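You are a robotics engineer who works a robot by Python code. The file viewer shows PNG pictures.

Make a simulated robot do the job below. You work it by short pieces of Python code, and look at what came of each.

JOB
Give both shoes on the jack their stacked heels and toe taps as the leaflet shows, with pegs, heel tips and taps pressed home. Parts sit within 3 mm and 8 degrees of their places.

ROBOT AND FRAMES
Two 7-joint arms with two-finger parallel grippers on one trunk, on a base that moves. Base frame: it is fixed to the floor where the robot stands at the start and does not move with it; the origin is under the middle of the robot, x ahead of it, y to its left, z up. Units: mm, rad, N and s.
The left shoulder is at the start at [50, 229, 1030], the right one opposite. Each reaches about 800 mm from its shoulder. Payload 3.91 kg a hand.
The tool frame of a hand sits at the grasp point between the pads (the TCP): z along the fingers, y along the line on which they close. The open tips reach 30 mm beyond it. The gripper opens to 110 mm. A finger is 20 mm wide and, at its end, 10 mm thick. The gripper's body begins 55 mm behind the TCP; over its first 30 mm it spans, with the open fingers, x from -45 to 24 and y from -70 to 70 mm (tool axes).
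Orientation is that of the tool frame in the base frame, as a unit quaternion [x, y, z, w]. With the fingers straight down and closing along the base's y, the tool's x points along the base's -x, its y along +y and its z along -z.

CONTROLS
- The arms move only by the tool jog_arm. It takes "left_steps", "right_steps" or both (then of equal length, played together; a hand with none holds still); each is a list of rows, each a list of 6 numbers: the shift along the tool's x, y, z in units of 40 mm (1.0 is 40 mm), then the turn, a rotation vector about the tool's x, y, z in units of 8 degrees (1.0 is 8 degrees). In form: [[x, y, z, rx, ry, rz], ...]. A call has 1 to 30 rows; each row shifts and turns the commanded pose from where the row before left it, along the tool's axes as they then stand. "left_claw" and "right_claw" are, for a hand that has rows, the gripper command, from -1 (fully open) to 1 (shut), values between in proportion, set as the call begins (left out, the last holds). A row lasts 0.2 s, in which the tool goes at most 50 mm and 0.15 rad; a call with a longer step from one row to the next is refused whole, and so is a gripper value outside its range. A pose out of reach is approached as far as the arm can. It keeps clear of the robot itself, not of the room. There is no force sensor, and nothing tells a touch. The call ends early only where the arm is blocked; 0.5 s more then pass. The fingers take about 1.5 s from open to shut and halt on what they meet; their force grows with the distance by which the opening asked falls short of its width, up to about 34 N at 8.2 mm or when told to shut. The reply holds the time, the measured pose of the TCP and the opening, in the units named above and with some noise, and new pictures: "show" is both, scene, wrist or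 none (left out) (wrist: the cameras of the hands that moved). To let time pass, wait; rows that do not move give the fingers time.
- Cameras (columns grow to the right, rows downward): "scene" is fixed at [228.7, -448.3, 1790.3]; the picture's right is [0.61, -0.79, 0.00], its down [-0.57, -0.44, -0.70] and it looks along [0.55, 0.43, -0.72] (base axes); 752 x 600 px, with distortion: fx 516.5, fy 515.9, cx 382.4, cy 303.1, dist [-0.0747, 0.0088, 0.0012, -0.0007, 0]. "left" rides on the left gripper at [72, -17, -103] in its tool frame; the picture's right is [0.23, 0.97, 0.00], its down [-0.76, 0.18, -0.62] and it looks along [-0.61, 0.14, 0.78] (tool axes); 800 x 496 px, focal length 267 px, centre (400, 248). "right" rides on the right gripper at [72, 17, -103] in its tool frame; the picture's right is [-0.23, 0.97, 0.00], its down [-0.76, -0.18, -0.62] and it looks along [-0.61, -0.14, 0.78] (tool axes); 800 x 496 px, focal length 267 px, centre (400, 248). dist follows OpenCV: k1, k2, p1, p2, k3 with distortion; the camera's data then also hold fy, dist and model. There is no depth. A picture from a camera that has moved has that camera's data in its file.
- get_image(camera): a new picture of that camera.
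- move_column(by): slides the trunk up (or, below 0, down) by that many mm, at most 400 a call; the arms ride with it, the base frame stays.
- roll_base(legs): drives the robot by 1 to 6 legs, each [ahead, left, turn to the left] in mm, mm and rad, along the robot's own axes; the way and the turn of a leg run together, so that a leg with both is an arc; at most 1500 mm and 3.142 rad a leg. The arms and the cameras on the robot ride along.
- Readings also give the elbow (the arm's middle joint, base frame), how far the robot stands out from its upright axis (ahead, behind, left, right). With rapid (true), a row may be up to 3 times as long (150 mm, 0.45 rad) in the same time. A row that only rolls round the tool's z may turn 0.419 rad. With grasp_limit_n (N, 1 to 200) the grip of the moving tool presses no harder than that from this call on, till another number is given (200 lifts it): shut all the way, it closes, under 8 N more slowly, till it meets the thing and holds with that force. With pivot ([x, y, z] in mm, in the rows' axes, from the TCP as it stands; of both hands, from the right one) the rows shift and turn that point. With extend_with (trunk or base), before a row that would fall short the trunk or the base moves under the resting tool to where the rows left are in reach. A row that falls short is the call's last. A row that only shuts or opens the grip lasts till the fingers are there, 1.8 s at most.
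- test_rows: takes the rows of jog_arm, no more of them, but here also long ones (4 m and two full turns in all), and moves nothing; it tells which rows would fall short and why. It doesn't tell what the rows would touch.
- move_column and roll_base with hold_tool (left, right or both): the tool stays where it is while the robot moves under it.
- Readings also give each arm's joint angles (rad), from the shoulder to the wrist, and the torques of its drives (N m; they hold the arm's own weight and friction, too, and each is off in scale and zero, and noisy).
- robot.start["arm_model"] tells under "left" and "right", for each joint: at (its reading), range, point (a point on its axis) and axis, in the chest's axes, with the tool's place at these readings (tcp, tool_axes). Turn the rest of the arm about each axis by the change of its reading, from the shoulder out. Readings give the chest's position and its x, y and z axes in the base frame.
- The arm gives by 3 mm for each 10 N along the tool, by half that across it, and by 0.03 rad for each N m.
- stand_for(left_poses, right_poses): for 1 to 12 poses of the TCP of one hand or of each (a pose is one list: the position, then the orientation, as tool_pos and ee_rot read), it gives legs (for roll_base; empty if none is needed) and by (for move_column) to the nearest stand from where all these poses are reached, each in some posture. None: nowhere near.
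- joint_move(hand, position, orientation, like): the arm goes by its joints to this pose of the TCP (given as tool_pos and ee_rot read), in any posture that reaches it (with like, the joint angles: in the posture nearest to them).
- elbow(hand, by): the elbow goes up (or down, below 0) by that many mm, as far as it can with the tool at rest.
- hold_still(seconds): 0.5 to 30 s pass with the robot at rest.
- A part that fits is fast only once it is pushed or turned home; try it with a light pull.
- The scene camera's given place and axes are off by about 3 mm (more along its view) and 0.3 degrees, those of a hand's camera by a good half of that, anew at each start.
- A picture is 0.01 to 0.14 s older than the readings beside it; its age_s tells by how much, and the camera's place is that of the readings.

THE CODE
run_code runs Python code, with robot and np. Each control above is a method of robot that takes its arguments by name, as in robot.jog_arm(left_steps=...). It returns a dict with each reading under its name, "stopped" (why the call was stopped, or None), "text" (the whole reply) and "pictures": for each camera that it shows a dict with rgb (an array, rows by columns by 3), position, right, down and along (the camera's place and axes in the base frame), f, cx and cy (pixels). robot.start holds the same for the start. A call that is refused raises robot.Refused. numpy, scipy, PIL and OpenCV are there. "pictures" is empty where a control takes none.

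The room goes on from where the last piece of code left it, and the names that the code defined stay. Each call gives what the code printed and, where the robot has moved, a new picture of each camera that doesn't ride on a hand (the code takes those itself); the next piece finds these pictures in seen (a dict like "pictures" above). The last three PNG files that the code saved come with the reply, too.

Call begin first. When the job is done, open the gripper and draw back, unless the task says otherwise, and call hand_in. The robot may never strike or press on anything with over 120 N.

Request:
begin()

```text
The code runs in /workdir/runs/start0.
t: 0.0
left_tool_pos: [425.9, 391.2, 1070.9]
left_ee_rot: [0.0, 1.0, 0.0, 0.001]
left_grip_width: 109.9
left_joint angles: [-0.375, 2.239, 0.586, 1.518, 2.183, -1.7, 0.309]
left_joint torques: [9.78, 7.62, 5.17, -3.14, 0.03, 0.03, -0.08]
left_elbow: [139.7, 466.8, 1211.1]
right_tool_pos: [459.6, -33.2, 1072.1]
right_ee_rot: [0.0, 1.0, 0.0, 0.001]
right_grip_width: 109.9
right_joint angles: [1.885, 0.213, -1.255, 1.3, -1.353, 2.011, -1.957]
right_joint torques: [9.83, 0.72, 5.95, -0.58, -0.03, -0.03, -0.01]
right_elbow: [338.1, -277.0, 1129.9]
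trunk travel left (down, up): [-250.0, 253.0]
robot x, y, heading: [-2.7, 2.4, 0.001]
stands out: [505.0, 295.0, 536.0, 346.0]
chest position: [0.3, 0.7, 1031.0]
chest axes: [[1.0, 0.0, 0.0], [0.0, 1.0, 0.0], [0.0, 0.0, 1.0]]
at 0 s; pictures: scene
```

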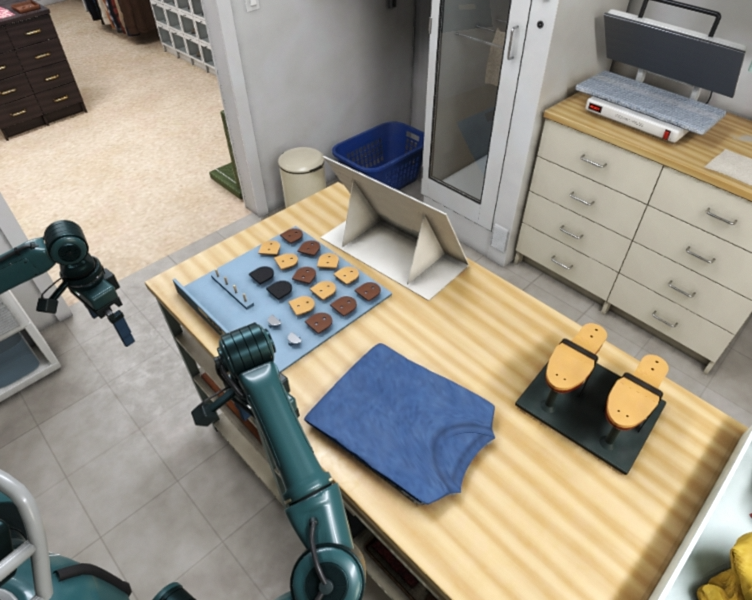

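```python
from PIL import Image
import json
print({k:v for k,v in robot.start.items() if k not in ('pictures','text')})
for c in ['left','right','scene']:
    r=robot.get_image(camera=c)
    p=r['pictures'][c]
    print(c,{k:v for k,v in p.items() if k!='rgb'})
    im=Image.fromarray(p['rgb'])
    if c=='scene': im=im.resize((1504,1200),Image.LANCZOS)
    im.save(f'{c}.png')
```

```text
{'stopped': None, 't': 0.0, 'left_tool_pos': [425.9, 391.2, 1070.9], 'left_ee_rot': [0.0, 1.0, 0.0, 0.001], 'left_grip_width': 109.9, 'left_joint angles': [-0.375, 2.239, 0.586, 1.518, 2.183, -1.7, 0.309], 'left_joint torques': [9.78, 7.62, 5.17, -3.14, 0.03, 0.03, -0.08], 'left_elbow': [139.7, 466.8, 1211.1], 'right_tool_pos': [459.6, -33.2, 1072.1], 'right_ee_rot': [0.0, 1.0, 0.0, 0.001], 'right_grip_width': 109.9, 'right_joint angles': [1.885, 0.213, -1.255, 1.3, -1.353, 2.011, -1.957], 'right_joint torques': [9.83, 0.72, 5.95, -0.58, -0.03, -0.03, -0.01], 'right_elbow': [338.1, -277.0, 1129.9], 'trunk travel left (down, up)': [-250.0, 253.0], 'robot x, y, heading': [-2.7, 2.4, 0.001], 'stands out': [505.0, 295.0, 536.0, 346.0], 'chest position': [0.3, 0.7, 1031.0], 'chest axes': [[1.0, 0.0, 0.0], [0.0, 1.0, 0.0], [0.0, 0.0, 1.0]], 'arm_model': {'left': {'at': [-0.3749, 2.23891, 0.58713, 1.51879, 2.18393, -1.70065, 0.30962], 'range': [[-1.15192, 2.96706], [-0.40143, 2.56563], [-2.56563, 2.56563], [0.03491, 2.51327], [-2.86234, 2.86234], [-2.00713, 2.00713], [-3.00197, 3.00197]], 'point': [[50.0, 164.6, 0.0], [50.0, 229.0, 0.0], [71.1, 302.0, 53.6], [139.0, 465.5, 180.7], [233.3, 452.5, 204.6], [425.9, 390.9, 231.0], [425.9, 390.9, 176.0]], 'axis': [[0.0, -1.0, 0.0], [0.9305, 0.0, -0.3662], [-0.2269, -0.7849, -0.5765], [0.2761, 0.5158, -0.811], [-0.9445, 0.302, -0.1295], [-0.3045, -0.9525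, -0.0001], [-0.0001, 0.0, 1.0]], 'slides': [False, False, False, False, False, False, False], 'tcp': [425.9, 390.9, 41.0], 'tool_axes': [[-1.0, -0.0001, -0.0001], [-0.0001, 1.0, 0.0], [0.0001, 0.0, -1.0]]}, 'right': {'at': [1.8853, 0.2131, -1.25507, 1.3001, -1.35298, 2.00992, -1.95599], 'range': [[-1.15192, 2.96706], [-0.40143, 2.56563], [-2.56563, 2.56563], [0.03491, 2.51327], [-2.86234, 2.86234], [-2.00713, 2.00713], [-3.00197, 3.00197]], 'point': [[50.0, -164.6, 0.0], [50.0, -229.0, 0.0], [136.4, -248.7, 28.1], [340.0, -276.0, 100.9], [390.1, -204.5, 145.6], [459.5, -33.4, 232.4], [459.5, -33.4, 177.4]], 'axis': [[0.0, -1.0, 0.0], [0.3093, 0.0, -0.951], [0.9295, -0.2114, 0.3023], [-0.3565, -0.3035, 0.8836], [0.3402, 0.8387, 0.4253], [-0.9267, 0.3759, -0.0001], [0.0002, 0.0, -1.0]], 'slides': [False, False, False, False, False, False, False], 'tcp': [459.5, -33.4, 42.4], 'tool_axes': [[-1.0, 0.0002, -0.0002], [0.0002, 1.0, 0.0], [0.0002, 0.0, -1.0]]}}}
left {'position': array([ 351.7,  373. , 1174.4]), 'right': array([-2.276e-01,  9.737e-01,  6.000e-04]), 'down': array([0.762 , 0.1777, 0.6227]), 'along': array([ 0.6062,  0.1422, -0.7825]), 'f': 267.0, 'cx': 400.0, 'cy': 248.0, 'age_s': 0.112}
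right {'position': array([ 388. ,  -17.3, 1175. ]), 'right': array([2.267e-01, 9.740e-01, 1.000e-04]), 'down': array([ 0.7612, -0.1772,  0.6239]), 'along': array([ 0.6077, -0.1413, -0.7815]), 'f': 267.0, 'cx': 400.0, 'cy': 248.0, 'age_s': 0.11}
scene {'position': array([ 228.7, -448.3, 1790.3]), 'right': array([ 0.6144, -0.789 ,  0.    ]), 'down': array([-0.5663, -0.441 , -0.6963]), 'along': array([ 0.5493,  0.4278, -0.7178]), 'f': 516.5, 'cx': 382.4, 'cy': 303.1, 'fy': 515.9, 'dist': array([-0.0747,  0.0088,  0.0012, -0.0007,  0.    ]), 'model': 'radial', 'age_s': 0.112}
at 0 s; pictures: left.png, right.png, scene.png
```

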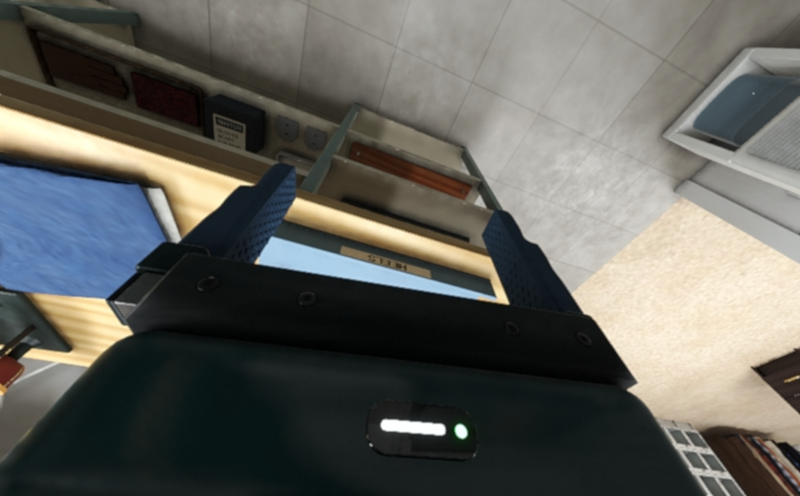

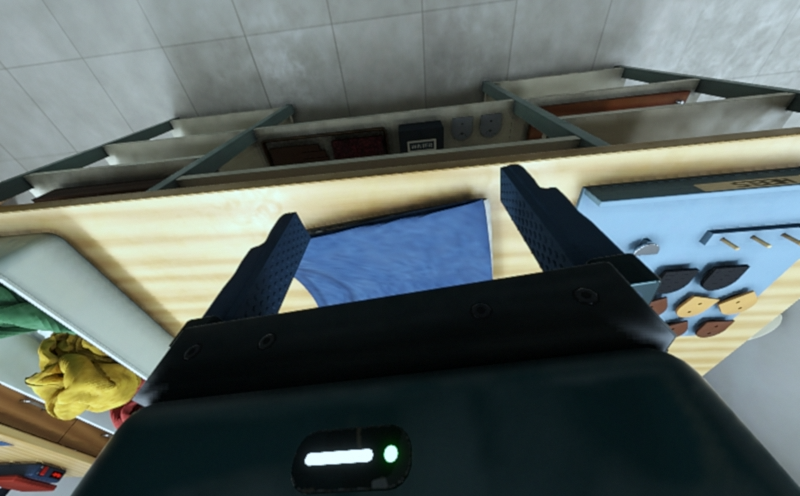

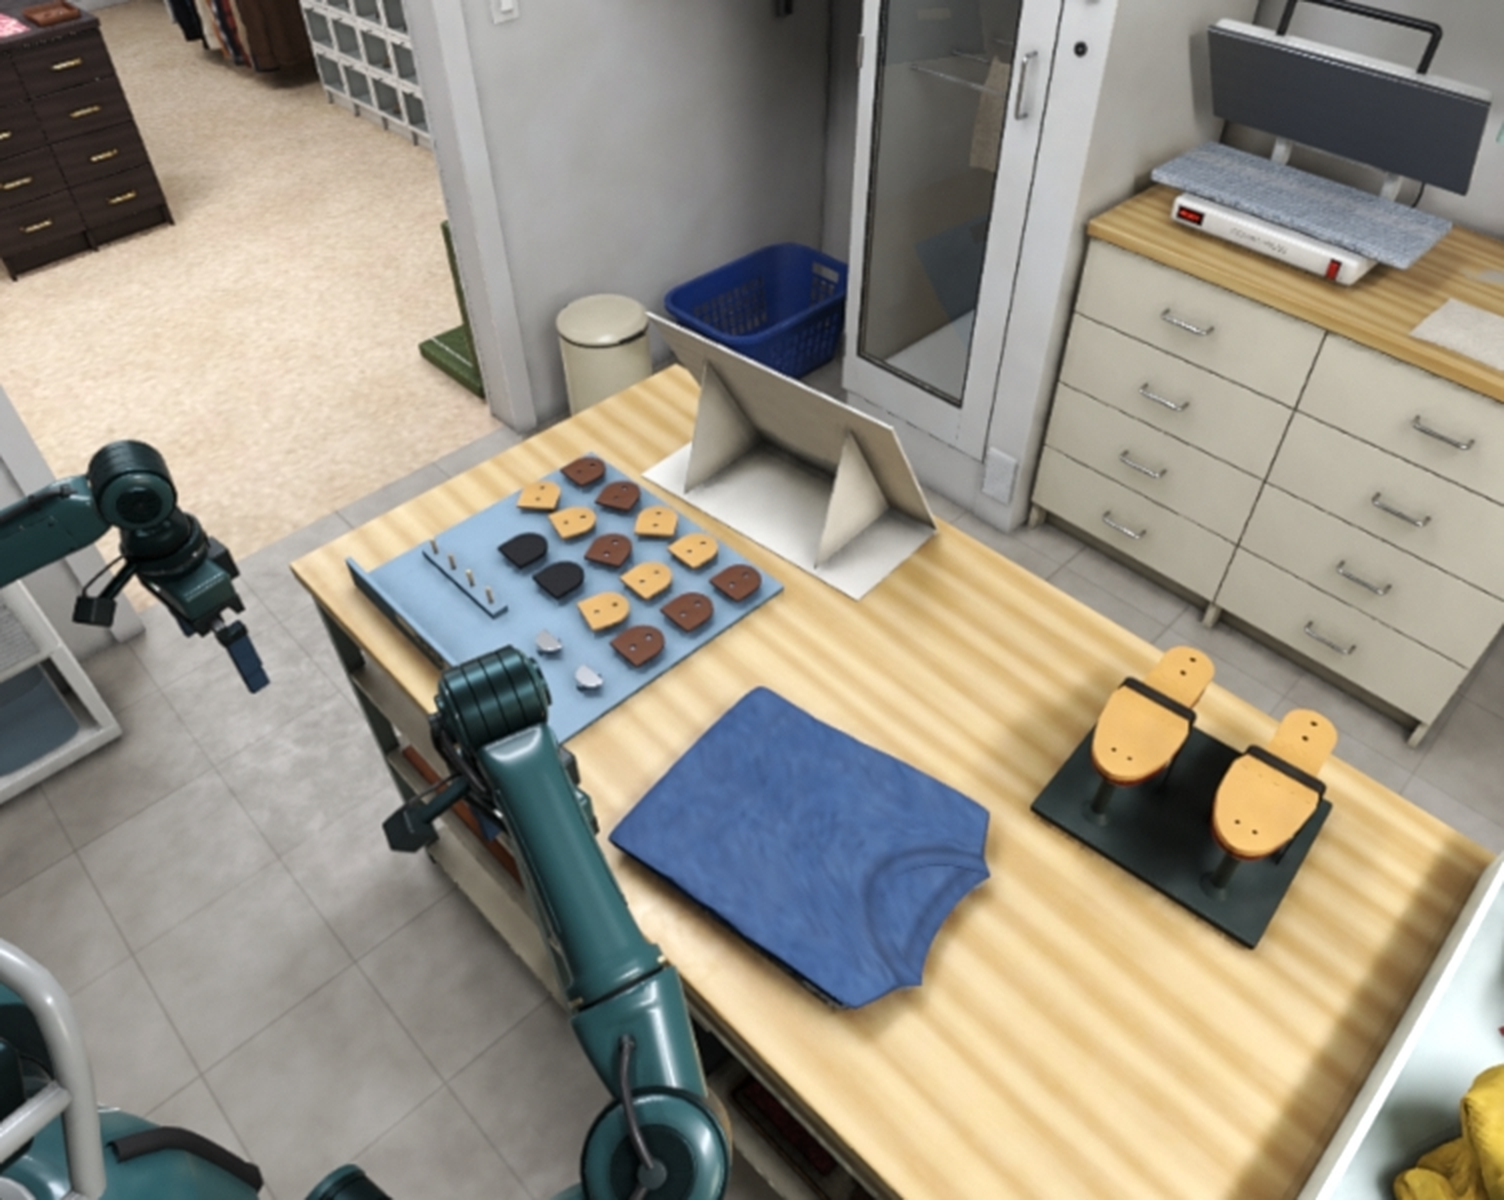

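```python
import cv2, time
from scipy.spatial.transform import Rotation as Rot
np.set_printoptions(precision=2,suppress=True,linewidth=150)
def ray(p,u,v):
    if 'dist' in p:
        K=np.array([[p['f'],0,p['cx']],[0,p.get('fy',p['f']),p['cy']],[0,0,1]])
        x,y=cv2.undistortPoints(np.array([[[u,v]]],float),K,np.array(p['dist'],float))[0,0]
    else:
        x=(u-p['cx'])/p['f'];y=(v-p['cy'])/p['f']
    d=np.array(p['along'])+x*np.array(p['right'])+y*np.array(p['down'])
    return np.array(p['position'],float),d/np.linalg.norm(d)
def onz(p,u,v,z):
    o,d=ray(p,u,v);return o+d*(z-o[2])/d[2]
def tri(obs):
    A=np.zeros((3,3));b=np.zeros(3);L=[]
    for p,u,v in obs:
        o,d=ray(p,u,v);M=np.eye(3)-np.outer(d,d);A+=M;b+=M@o;L.append((o,M))
    X=np.linalg.solve(A,b)
    return X,[round(float(np.linalg.norm(M@(X-o))),2) for o,M in L]
def proj(p,X):
    X=np.atleast_2d(X)-np.array(p['position'])
    x=X@p['right'];y=X@p['down'];z=X@p['along']
    x=x/z;y=y/z
    if 'dist' in p:
        k1,k2,p1,p2,k3=p['dist'];r2=x*x+y*y;s=1+k1*r2+k2*r2**2+k3*r2**3
        x,y=x*s+2*p1*x*y+p2*(r2+2*x*x),y*s+p1*(r2+2*y*y)+2*p2*x*y
    return np.stack([p['cx']+p['f']*x,p['cy']+p.get('fy',p['f'])*y],-1)
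def grab(c):
    return robot.get_image(camera=c)['pictures'][c]
S0=grab('scene');R0=grab('right');L0=grab('left')
print('mat corner near-right?',tri([(S0,292,380),(R0,580,200)]))
print('shirt corner',tri([(S0,306,418),(R0,487,200)]))
print('tap',tri([(S0,294,339),(R0,646,247)]))
print('black',tri([(S0,279,290),(R0,678,279)]))
print('black',tri([(S0,262,274),(R0,724,275)]))
print('table corner',tri([(S0,146,284),(L0,505,268)]))
```

```text
mat corner near-right? (array([701.25, 236.09, 713.81]), [24.75, 24.75])
shirt corner (array([612.56,  66.28, 794.9 ]), [7.32, 7.32])
tap (array([701.35, 227.19, 876.22]), [37.88, 37.88])
black (array([823.76, 370.8 , 842.54]), [8.75, 8.75])
black (array([843.17, 458.  , 834.56]), [7.32, 7.32])
table corner (array([591.79, 597.59, 884.57]), [12.82, 12.82])
at 0 s; pictures: none, as the robot has not moved
```

```python
for n,(u,v) in dict(tabNL=(146,284),tabFL=(338,183),tabFR=(750,428),tabN2=(430,590),matFL=(296,226),matFR=(392,294),matNL=(180,288),standNL=(322,236),standNR=(429,299),standFR=(468,266),jackNL=(516,404),jackNR=(626,473),jackFR=(666,402),shirtNL=(306,418),shirtFL=(379,343),shirtFR=(495,407),shirtNR=(424,504),bin=(650,600),bin2=(750,428)).items():
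    print(n,onz(S0,u,v,840))
for z in (900,950,1000,1050):
  print(z,'top of stand',onz(S0,324,157,z),onz(S0,446,214,z))
for z in (900,950,1000):
  print(z,'shoe',onz(S0,560,375,z),onz(S0,593,334,z),onz(S0,623,413,z),onz(S0,654,365,z))
```

```text
tabNL [620.77 666.45 840.  ]
tabFL [1305.68  577.92  840.  ]
tabFR [1147.41 -736.24  840.  ]
tabN2 [ 472.22 -360.86  840.  ]
matFL [1051.71  522.41  840.  ]
matFR [997.42 118.65 840.  ]
matNL [668.74 578.95 840.  ]
standNL [1064.05  427.43  840.  ]
standNR [1041.62   32.11  840.  ]
standFR [1214.21   19.29  840.  ]
jackNL [ 893.34 -298.04  840.  ]
jackNR [ 882.68 -550.76  840.  ]
jackFR [1101.21 -563.63  840.  ]
shirtNL [589.19  37.3  840.  ]
shirtFL [846.24  42.92 840.  ]
shirtFR [ 858.74 -265.41  840.  ]
shirtNR [ 589.47 -266.35  840.  ]
bin [ 681.95 -670.44  840.  ]
bin2 [1147.41 -736.24  840.  ]
900 top of stand [1328.19  655.51  900.  ] [1307.6   158.22  900.  ]
950 top of stand [1266.44  593.52  950.  ] [1247.01  124.15  950.  ]
1000 top of stand [1204.69  531.53 1000.  ] [1186.42   90.09 1000.  ]
1050 top of stand [1142.94  469.54 1050.  ] [1125.82   56.03 1050.  ]
900 shoe [ 974.33 -348.43  900.  ] [1129.64 -360.41  900.  ] [ 964.93 -492.42  900.  ] [1127.45 -504.54  900.  ]
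950 shoe [ 932.46 -354.03  950.  ] [1079.04 -365.35  950.  ] [ 923.58 -489.94  950.  ] [1076.98 -501.39  950.  ]
1000 shoe [ 890.58 -359.64 1000.  ] [1028.44 -370.29 1000.  ] [ 882.23 -487.46 1000.  ] [1026.5  -498.23 1000.  ]
at 0 s; pictures: none, as the robot has not moved
```

```python
for n,(u,v) in dict(doorR=(262,215),doorR2=(247,208),wall=(280,203),cabL=(422,198),cabR=(505,266),drawL=(516,262),drawR=(708,372),leftfurn=(60,366),leftfurn2=(0,402),doorL=(70,318),doorL2=(58,322),green=(212,178),green2=(241,197),corner=(415,175)).items():
    print(n,onz(S0,u,v,0))
for z in (300,400,500,600): print('bin top',z,onz(S0,301,160,z), 'basket',onz(S0,335,150,z),onz(S0,395,122,z))
def crop(p,box,s,name):
    im=Image.fromarray(p['rgb']).crop(box);im=im.resize((int(im.width*s),int(im.height*s)),Image.BICUBIC);im.save(name)
crop(S0,(160,210,400,390),5,'a.png')
crop(S0,(500,310,690,480),6,'b.png')
crop(S0,(200,90,520,310),4,'c.png')
```

```text
doorR [1733.18 1613.27    0.  ]
doorR2 [1726.72 1737.07    0.  ]
wall [1882.26 1617.14    0.  ]
cabL [2445.9   974.65    0.  ]
cabR [2205.36  279.79    0.  ]
drawL [2269.82  249.01    0.  ]
drawR [2147.32 -771.52    0.  ]
leftfurn [ 414.7  1508.46    0.  ]
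leftfurn2 [ 148.49 1536.14    0.  ]
doorL [ 595.33 1746.69    0.  ]
doorL2 [ 544.29 1769.73   -0.  ]
green [1811.48 2171.02    0.  ]
green2 [1781.7  1854.34    0.  ]
corner [2630.96 1157.54    0.  ]
bin top 300 [1967.36 1479.34  300.  ] basket [2165.15 1402.49  300.  ] [2651.89 1339.6   300.  ]
bin top 400 [1850.7 1350.   400. ] basket [2035.21 1278.3   400.  ] [2489.29 1219.63  400.  ]
bin top 500 [1734.03 1220.65  500.  ] basket [1905.27 1154.11  500.  ] [2326.69 1099.66  500.  ]
bin top 600 [1617.37 1091.3   600.  ] basket [1775.34 1029.92  600.  ] [2164.1   979.69  600.  ]
at 0 s; pictures: a.png, b.png, c.png
```

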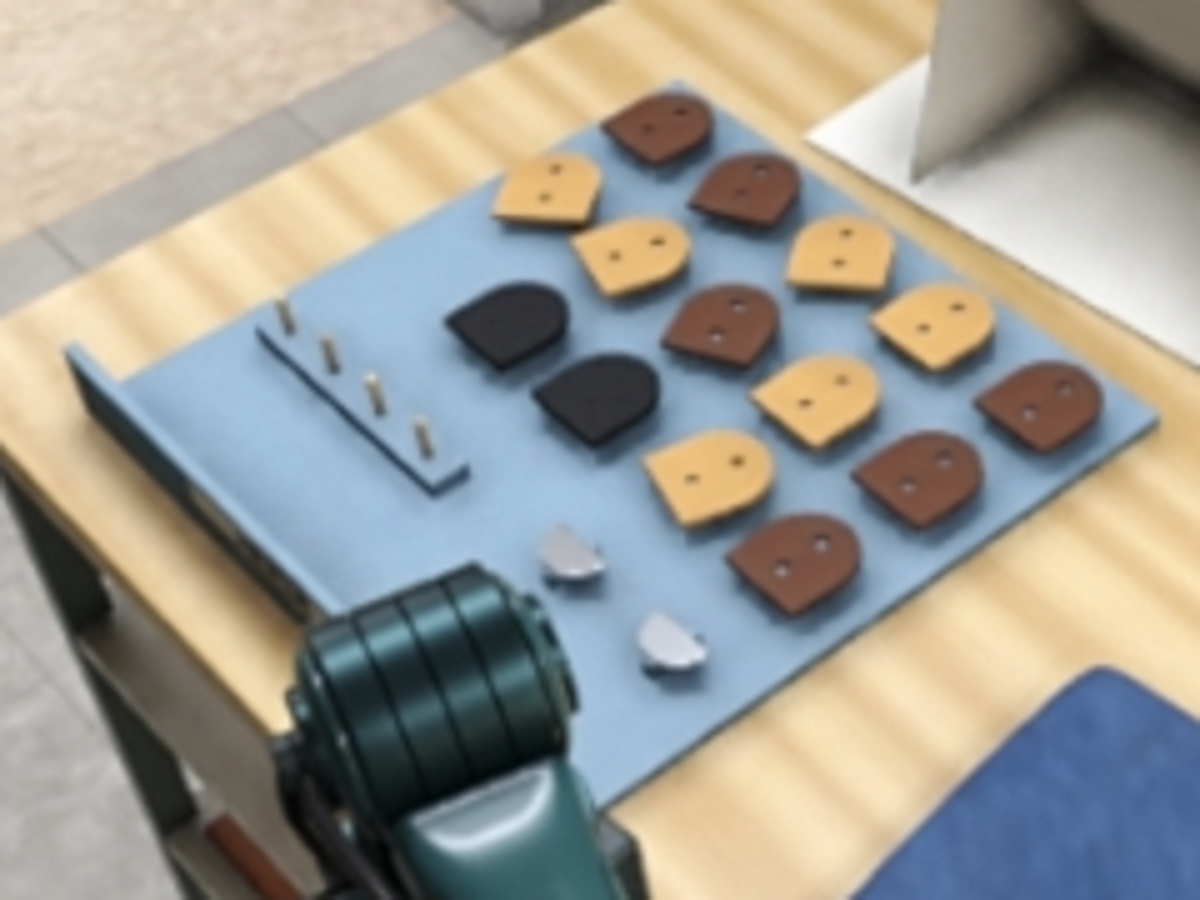

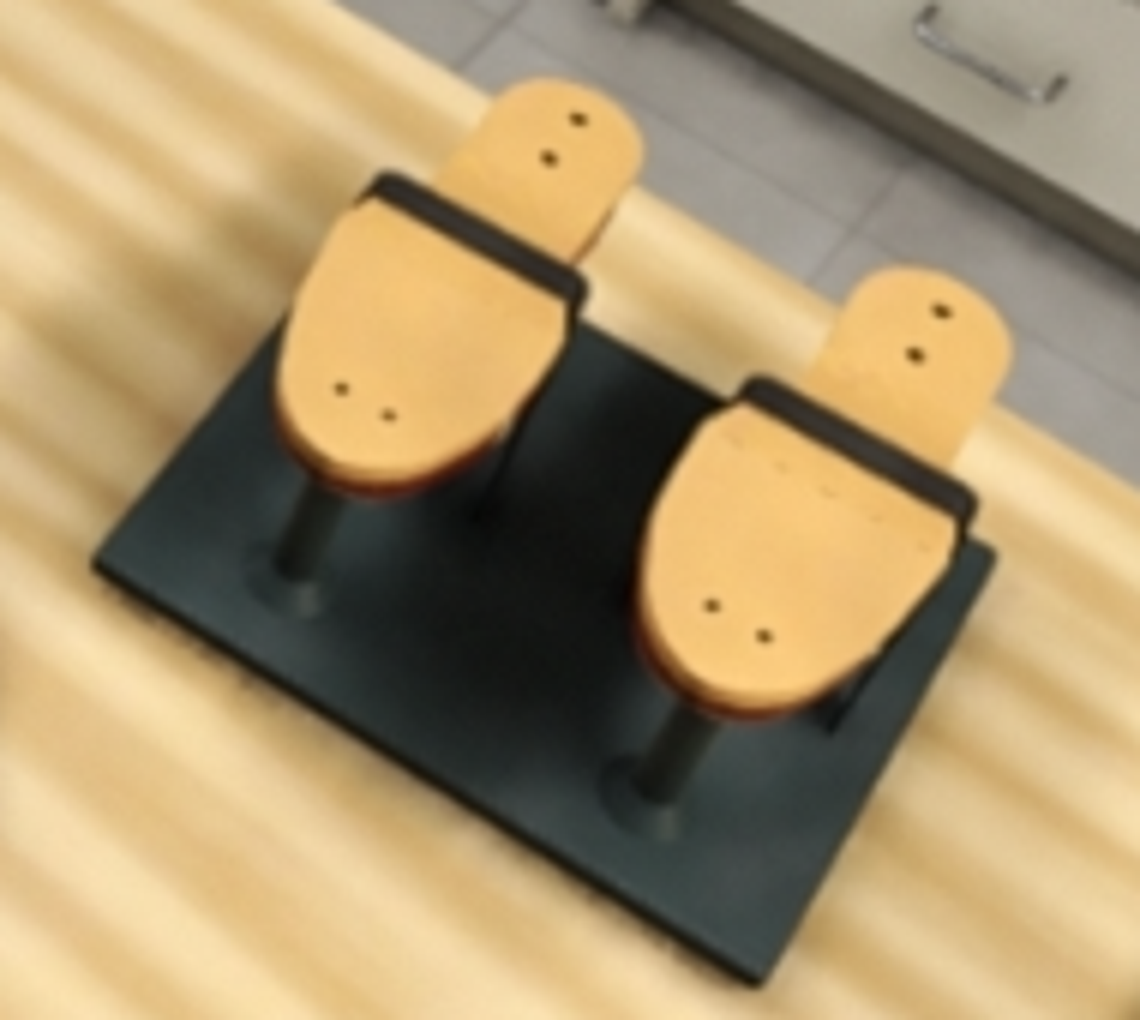

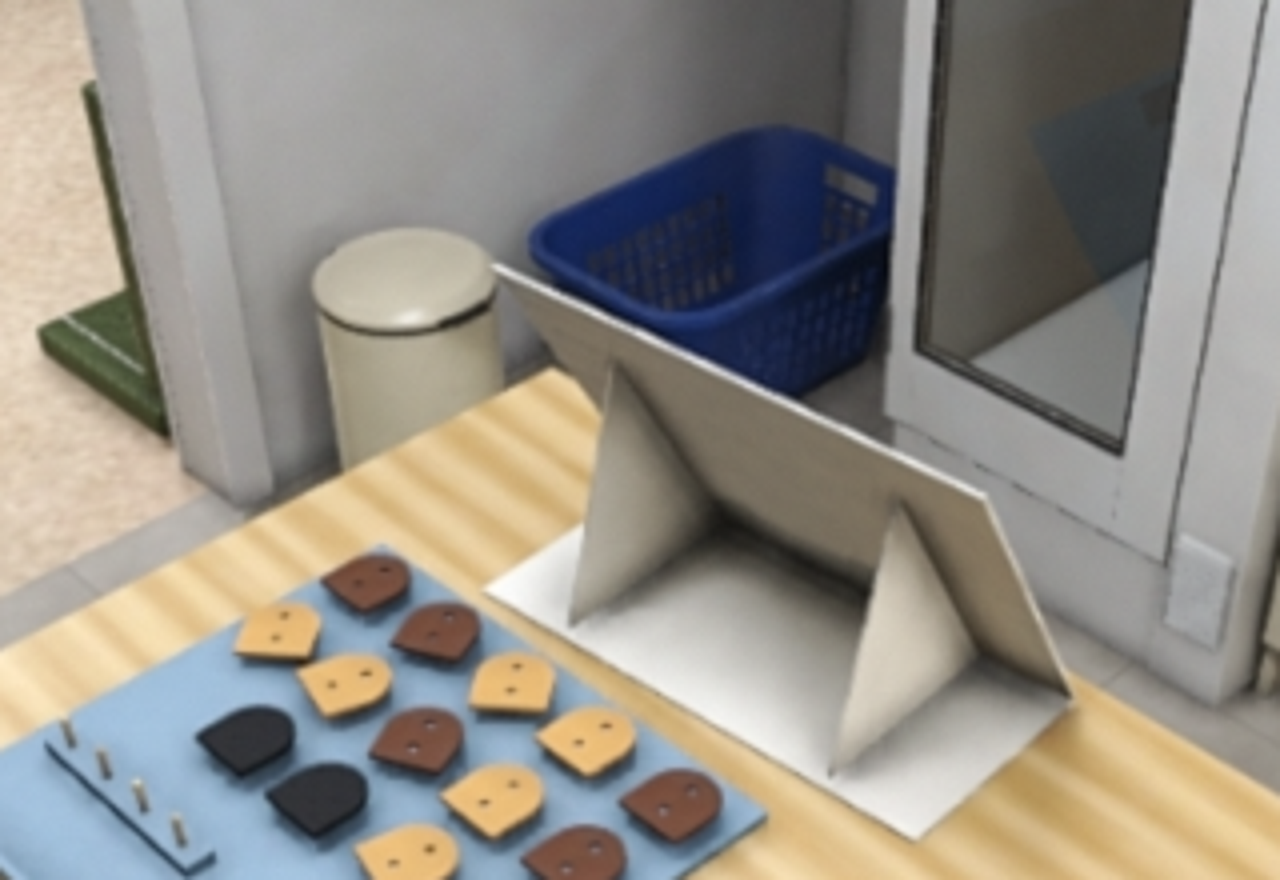

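```python
ST={}
def upd(r):
    for k,v in r.items():
        if k not in('pictures','text'): ST[k]=v
    return r
r=robot.get_image(camera='left');print(r.keys())
upd(robot.start)
def pose(h): return np.array(ST[h+'_tool_pos'],float),Rot.from_quat(ST[h+'_ee_rot']).as_matrix()
def mkrows(p0,R0,p1,R1,step=40,rstep=0.13,n=None):
    rv=Rot.from_matrix(R0.T@R1).as_rotvec()
    if n is None: n=max(1,int(np.ceil(np.linalg.norm(p1-p0)/step)),int(np.ceil(np.linalg.norm(rv)/rstep)))
    rows=[];R=R0.copy();dR=Rot.from_rotvec(rv/n).as_matrix()
    for i in range(n):
        rows.append([float(x) for x in list(R.T@(p1-p0)/n/40)+list(rv/n/np.radians(8))]);R=R@dR
    return rows
def brief():
    print('t',ST['t'],'base',ST['robot x, y, heading'],'chest',ST['chest position'],'out',ST['stands out'],'stop',ST['stopped'])
    for h in('left','right'): print(' ',h,ST[h+'_tool_pos'],ST[h+'_ee_rot'],'w',ST[h+'_grip_width'],'q',ST[h+'_joint angles'],'el',ST[h+'_elbow'])
r=upd(robot.move_column(by=150));brief()
r=upd(robot.roll_base(legs=[[0,700,0],[0,0,-1.698]]));brief();print(r['text'])
```

```text
dict_keys(['stopped', 'text', 'taken', 'pictures'])
t 2.4 base [-2.7, 2.4, 0.001] chest [-0.2, -0.1, 1179.3] out [505.0, 295.0, 535.0, 345.0] stop None
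  left [425.4, 390.9, 1219.4] [0.0, 1.0, 0.0, 0.001] w 109.9 q [-0.374, 2.243, 0.585, 1.517, 2.187, -1.702, 0.307] el [139.9, 464.0, 1361.1]
  right [459.0, -33.5, 1221.9] [0.0, 1.0, 0.0, 0.001] w 109.9 q [1.888, 0.211, -1.253, 1.295, -1.353, 2.012, -1.957] el [340.9, -278.4, 1280.0]
t 10.6 base [2.3, 411.7, 0.001] chest [-0.7, 408.7, 1177.8] out [505.0, 295.0, 535.0, 345.0] stop stopped in leg 1: the robot was blocked (the scanner: something stands in the base's way); the commanded pose is now the measured one
  left [425.4, 798.3, 1219.9] [0.0, 1.0, 0.0, 0.001] w 109.9 q [-0.374, 2.243, 0.585, 1.515, 2.187, -1.702, 0.307] el [138.4, 874.1, 1359.5]
  right [459.9, 374.7, 1222.9] [0.0, 1.0, 0.0, 0.001] w 109.9 q [1.888, 0.211, -1.253, 1.295, -1.353, 2.012, -1.958] el [341.2, 130.4, 1281.0]
t: 10.6
left_tool_pos: [425.4, 798.3, 1219.9]
left_ee_rot: [0.0, 1.0, 0.0, 0.001]
left_grip_width: 109.9
left_joint angles: [-0.374, 2.243, 0.585, 1.515, 2.187, -1.702, 0.307]
left_joint torques: [9.49, 7.47, 5.28, -3.22, 0.01, 0.06, -0.04]
left_elbow: [138.4, 874.1, 1359.5]
right_tool_pos: [459.9, 374.7, 1222.9]
right_ee_rot: [0.0, 1.0, 0.0, 0.001]
right_grip_width: 109.9
right_joint angles: [1.888, 0.211, -1.253, 1.295, -1.353, 2.012, -1.958]
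right_joint torques: [10.08, 1.16, 5.94, -0.32, 0.01, -0.06, 0.07]
right_elbow: [341.2, 130.4, 1281.0]
trunk travel left (down, up): [-398.0, 105.0]
robot x, y, heading: [2.3, 411.7, 0.001]
stands out: [505.0, 295.0, 535.0, 345.0]
chest position: [-0.7, 408.7, 1177.8]
chest axes: [[1.0, 0.0, 0.0], [0.0, 1.0, 0.0], [0.0, 0.0, 1.0]]
stopped in leg 1: the robot was blocked (the scanner: something stands in the base's way); the commanded pose is now the measured one
at 11 s; pictures: scene
```

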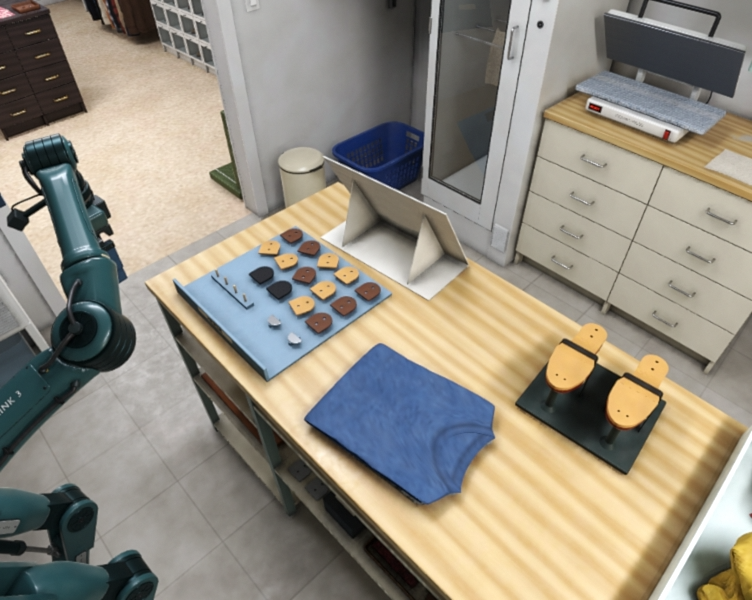

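```python
def Rz(a): return Rot.from_euler('z',a,degrees=True).as_matrix()
def Ry(a): return Rot.from_euler('y',a,degrees=True).as_matrix()
def Rx(a): return Rot.from_euler('x',a,degrees=True).as_matrix()
RD=np.diag([-1.,1,-1])
def test(h,p1,R1):
    p0,R0=pose(h);rows=mkrows(p0,R0,np.array(p1,float),R1)
    if len(rows)>30: rows=mkrows(p0,R0,np.array(p1,float),R1,n=30)
    return robot.test_rows(**{h+'_steps':rows})
def go(h,p1=None,R1=None,claw=None,step=40,rstep=0.13,**kw):
    p0,R0=pose(h)
    p1=p0 if p1 is None else np.array(p1,float);R1=R0 if R1 is None else R1
    rows=mkrows(p0,R0,p1,R1,step,rstep)
    while rows:
        a={h+'_steps':rows[:30]};rows=rows[30:]
        if claw is not None:a[h+'_claw']=claw
        r=upd(robot.jog_arm(**a,**kw))
        if r['stopped']: print('STOP',r['stopped']);break
    p,R=pose(h);print(h,'at',p,'err',p-p1,'rot err deg %.2f'%np.degrees(Rot.from_matrix(R1.T@R).magnitude()),'w',ST[h+'_grip_width'])
    return r
def snap(c,name=None,s=1):
    p=grab(c);im=Image.fromarray(p['rgb'])
    if s!=1: im=im.resize((int(im.width*s),int(im.height*s)),Image.BICUBIC)
    im.save(name or c+'.png');return p
p,R=pose('left')
for R1 in [Rz(180)@RD,Rz(90)@RD,Rz(-90)@RD,Ry(50)@RD]:
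    print(test('left',p,R1)['text'])
snap('left');snap('right')
```

```text
left hand would fall short: row 24, 25 (row 24: joint 2, 7 at its end (1 is at the shoulder); short by 1.0 mm and 0.052 rad; another posture of the arm reaches the last pose; with extend_with the robot looks for a place from which the rows are in reach)
every row is in reach
every row is in reach
left hand would fall short: row 5, 6, 7 (row 5: joint 2, 6 at its end (1 is at the shoulder); short by 1.0 mm and 0.122 rad; the last pose is in reach with the trunk moved by 100.0 mm; with extend_with the robot looks for a place from which the rows are in reach)
at 11 s; pictures: scene, left.png, right.png
```

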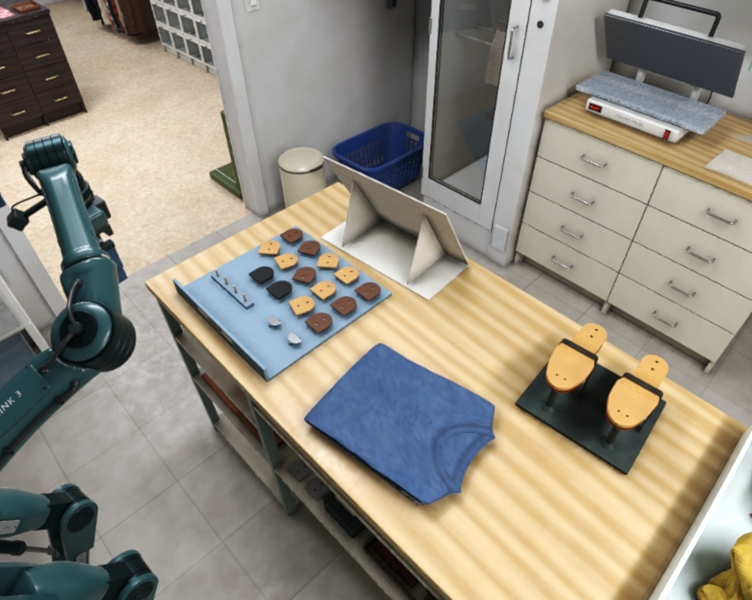

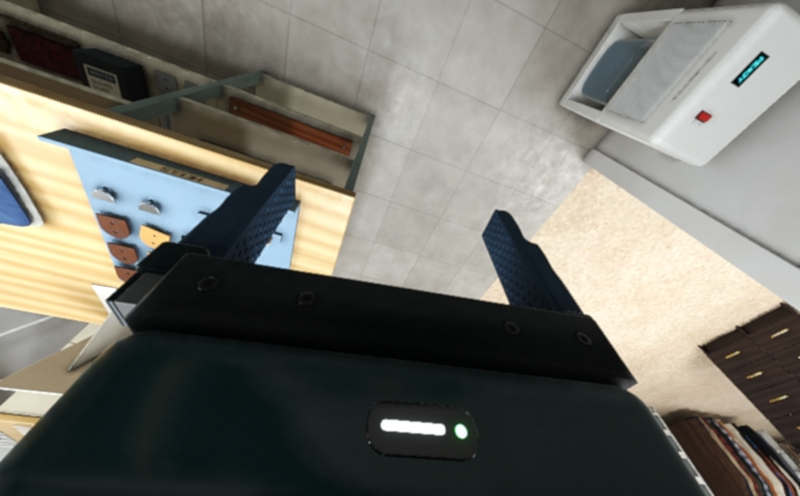

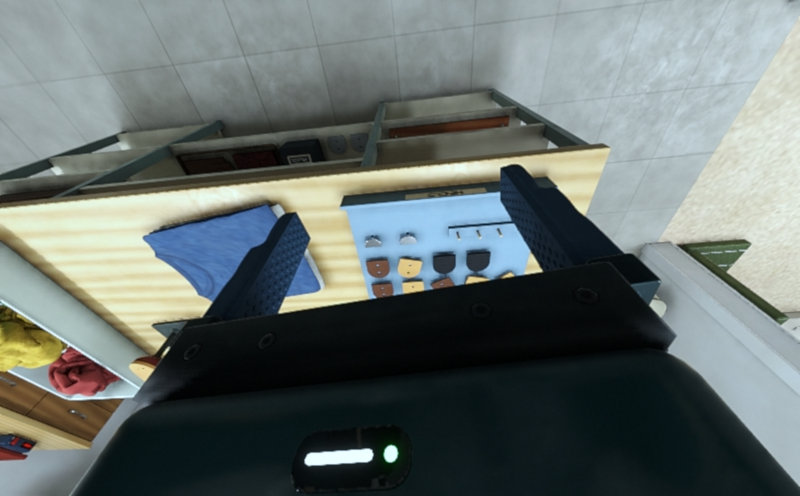

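```python
go('left',R1=Rz(90)@RD);La=snap('left','a.png')
go('left',R1=Rz(150)@RD);Lb=snap('left','b.png');brief()
```

```text
left at [ 425.3  798.6 1219.6] err [-0.1  0.3 -0.3] rot err deg 0.41 w 109.9
left at [ 424.9  798.2 1220. ] err [-0.4 -0.4  0.4] rot err deg 0.65 w 109.9
t 15.8 base [2.3, 411.7, 0.001] chest [-0.7, 408.8, 1177.9] out [522.0, 295.0, 504.0, 345.0] stop None
  left [424.9, 798.2, 1220.0] [0.965, -0.264, 0.001, -0.002] w 109.9 q [-0.262, 2.389, 0.328, 1.518, 2.353, -1.573, 2.81] el [128.4, 843.9, 1395.0]
  right [459.9, 374.7, 1222.8] [0.0, 1.0, 0.0, 0.001] w 109.9 q [1.89, 0.211, -1.253, 1.293, -1.351, 2.014, -1.958] el [341.2, 130.4, 1281.0]
at 16 s; pictures: scene, a.png, b.png
```

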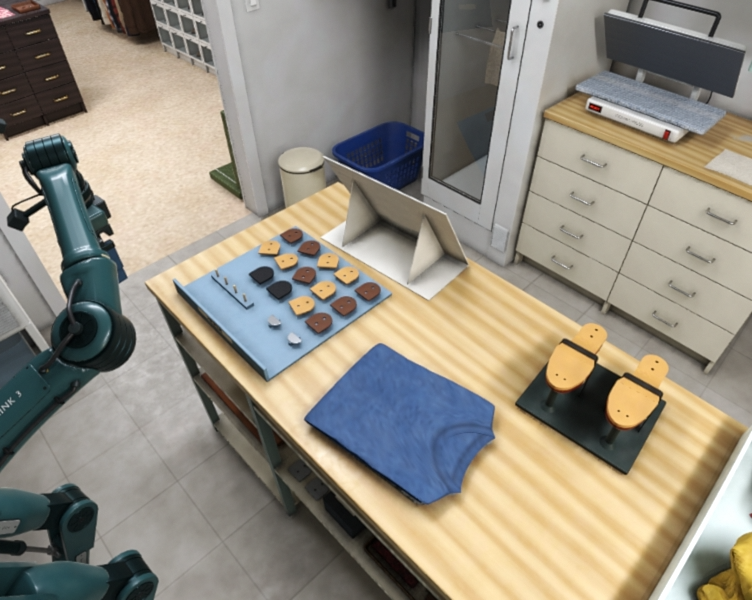

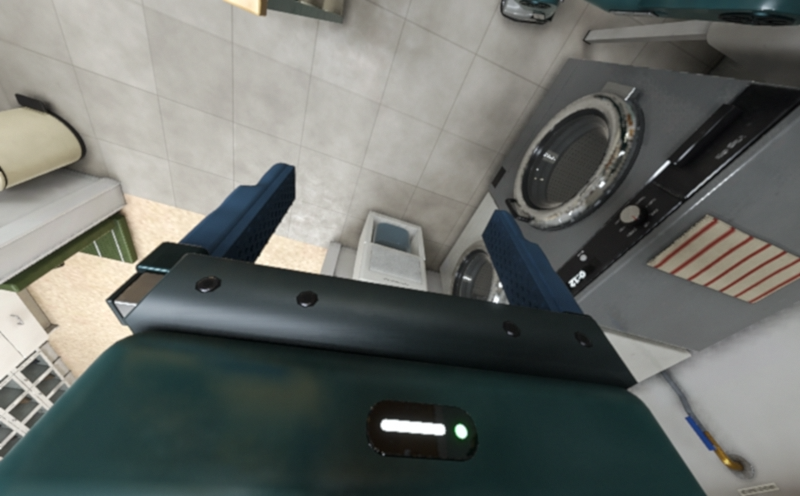

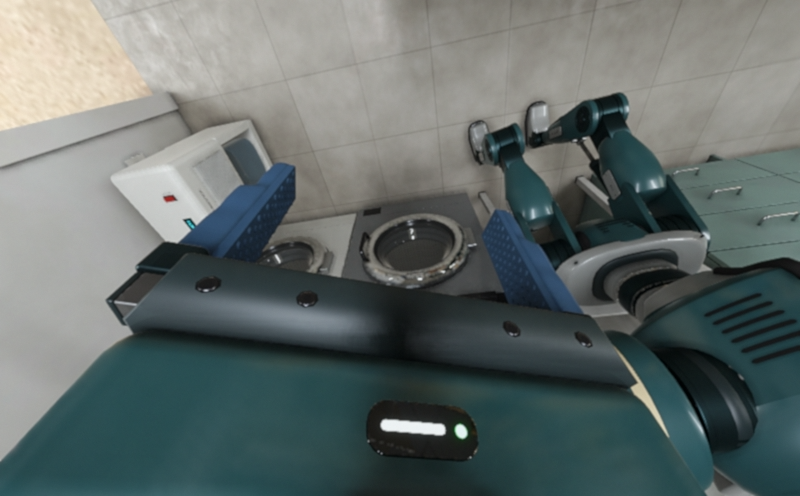

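```python
def ortho(p,z,x0,x1,y0,y1,res,grid=None,interp=cv2.INTER_CUBIC):
    # picture: up=+x, left=+y
    xs=np.arange(x1,x0,-res);ys=np.arange(y1,y0,-res)
    X,Y=np.meshgrid(xs,ys,indexing='ij');P=np.stack([X,Y,np.full_like(X,z,dtype=float)],-1).reshape(-1,3)
    uv=proj(p,P);zz=(P-p['position'])@p['along'];uv[zz<1]=-10
    if 'dist' in p:
        q=(P-p['position']);uv[np.hypot(q@p['right'],q@p['down'])/np.maximum(zz,1e-3)>1.2]=-10
    uv=uv.reshape(X.shape+(2,)).astype(np.float32)
    im=cv2.remap(np.ascontiguousarray(p['rgb']),uv[...,0],uv[...,1],interp)
    if grid:
        for x in np.arange(np.ceil(x0/grid)*grid,x1,grid):
            r=int(round((x1-x)/res));cv2.line(im,(0,r),(im.shape[1],r),(255,0,0),1);cv2.putText(im,'%d'%x,(2,r-2),0,0.4,(255,255,0),1)
        for y in np.arange(np.ceil(y0/grid)*grid,y1,grid):
            c=int(round((y1-y)/res));cv2.line(im,(c,0),(c,im.shape[0]),(255,0,0),1);cv2.putText(im,'%d'%y,(c+2,12),0,0.4,(255,255,0),1)
    return im
def save(im,n): Image.fromarray(im).save(n)
save(ortho(La,0,-800,2400,-400,2200,3.,250),'a.png')
save(ortho(Lb,0,-800,1200,-400,2200,3.,250),'b.png')
save(ortho(S0,0,-200,2800,-1200,2200,3.,250),'c.png')
```

```text
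at 16 s; pictures: a.png, b.png, c.png
```

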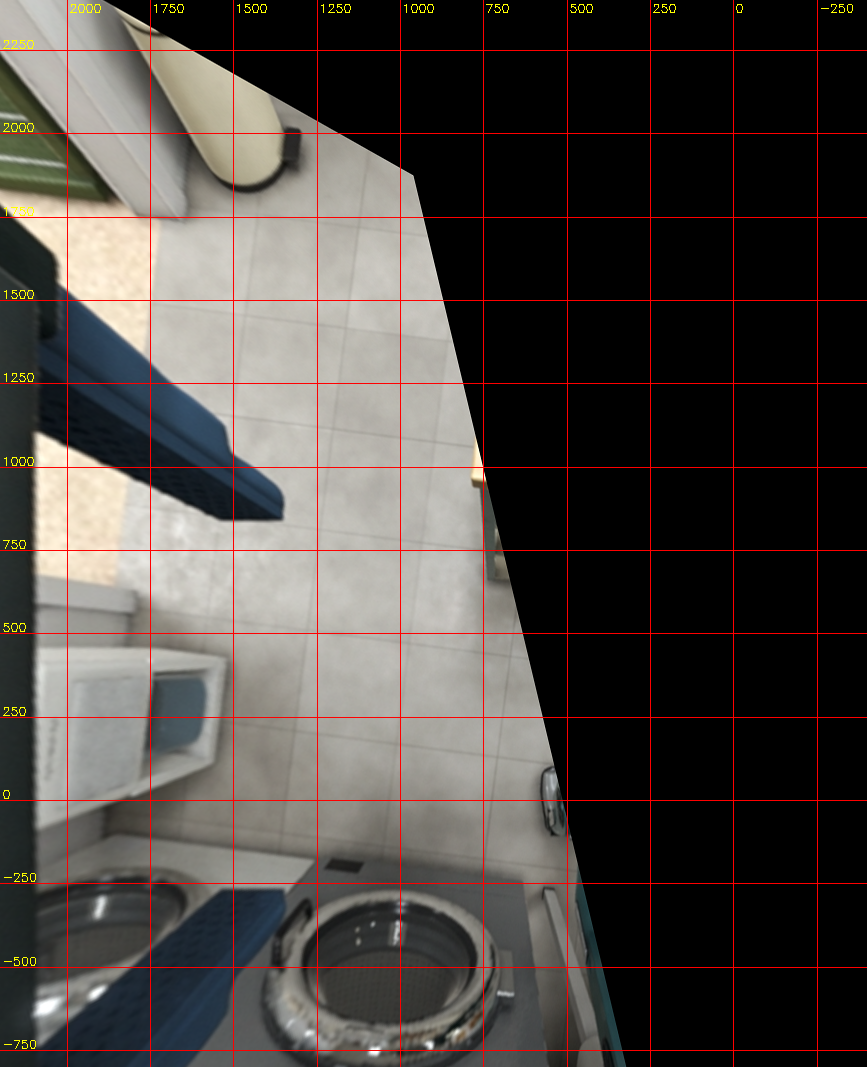

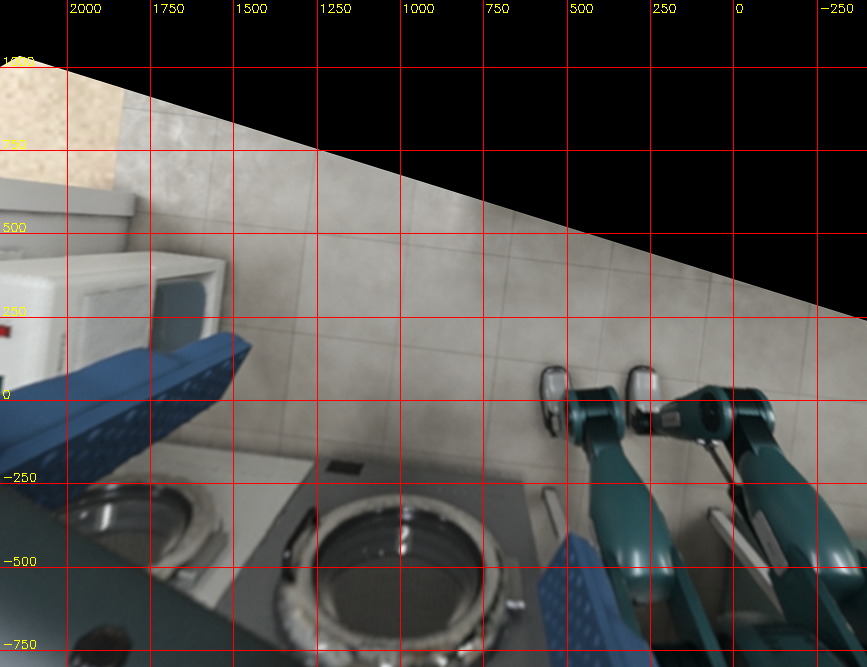

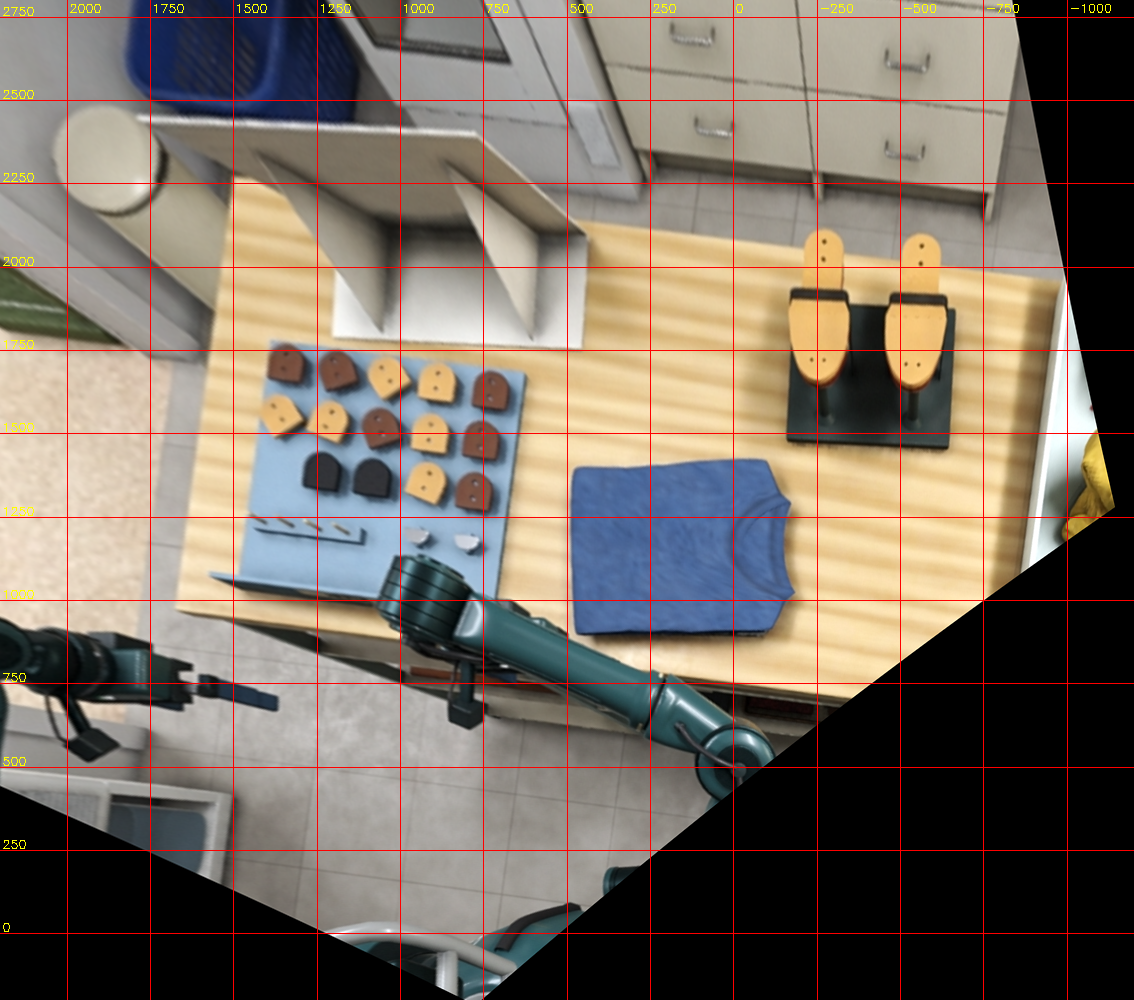

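```python
def base(): 
    c=ST['chest position'];a=ST['chest axes'][0];return np.array([c[0],c[1],np.arctan2(a[1],a[0])])
def wrap(a): return (a+np.pi)%(2*np.pi)-np.pi
def drive(wps,**kw):
    # waypoints (x,y,heading deg or None): straight first, then turn on the spot
    x,y,h=base();legs=[]
    for X,Y,H in wps:
        if X is not None:
            d=np.array([X-x,Y-y]);c,s=np.cos(h),np.sin(h)
            if np.linalg.norm(d)>2: legs.append([float(c*d[0]+s*d[1]),float(-s*d[0]+c*d[1]),0.]);x,y=X,Y
        if H is not None:
            dh=wrap(np.radians(H)-h)
            if abs(dh)>0.003: legs.append([0.,0.,float(dh)]);h+=dh
    r=upd(robot.roll_base(legs=legs,**kw));b=base();print('base',b[:2],'head %.1f'%np.degrees(b[2]),'stop',r['stopped']);return r
go('left',R1=RD)
drive([(180,420,None),(260,1030,-97.3)]);brief()
```

```text
left at [ 425.5  798.1 1220.3] err [ 0.6 -0.1  0.3] rot err deg 0.26 w 109.9
base [ 262.2 1035.2] head -98.6 stop None
t 31.5 base [259.9, 1037.4, -1.719] chest [262.2, 1035.2, 1177.9] out [505.0, 295.0, 546.0, 345.0] stop None
  left [584.9, 555.6, 1221.3] [0.756, 0.654, 0.001, -0.002] w 109.9 q [-0.471, 2.173, 0.764, 1.511, 2.101, -1.787, 0.363] el [710.8, 818.9, 1336.9]
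  right [159.6, 586.0, 1222.0] [0.758, 0.652, 0.0, 0.0] w 109.9 q [1.888, 0.211, -1.253, 1.295, -1.353, 2.012, -1.958] el [-60.7, 740.6, 1281.3]
at 31 s; pictures: scene
```

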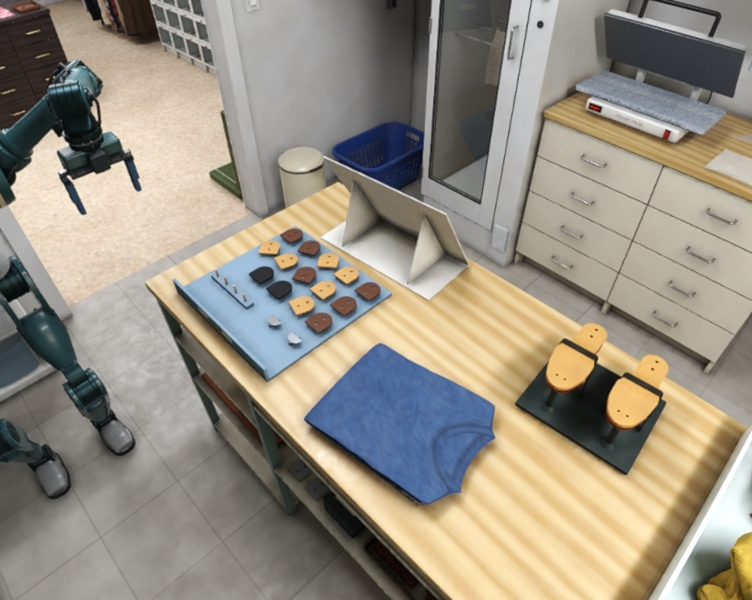

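```python
drive([(700,1060,None),(1500,980,None)]);brief()
snap('left');snap('right')
```

```text
base [1507.   977.8] head -98.5 stop None
t 42.7 base [1506.7, 982.2, -1.717] chest [1507.0, 977.8, 1178.2] out [505.0, 295.0, 547.0, 344.0] stop None
  left [1829.8, 500.9, 1220.1] [0.756, 0.655, 0.001, -0.003] w 109.9 q [-0.471, 2.173, 0.764, 1.511, 2.101, -1.787, 0.363] el [1958.7, 763.6, 1339.0]
  right [1405.7, 530.8, 1221.1] [0.758, 0.652, -0.001, 0.0] w 109.9 q [1.888, 0.211, -1.253, 1.293, -1.353, 2.014, -1.958] el [1182.1, 684.4, 1278.9]
at 43 s; pictures: scene, left.png, right.png
```

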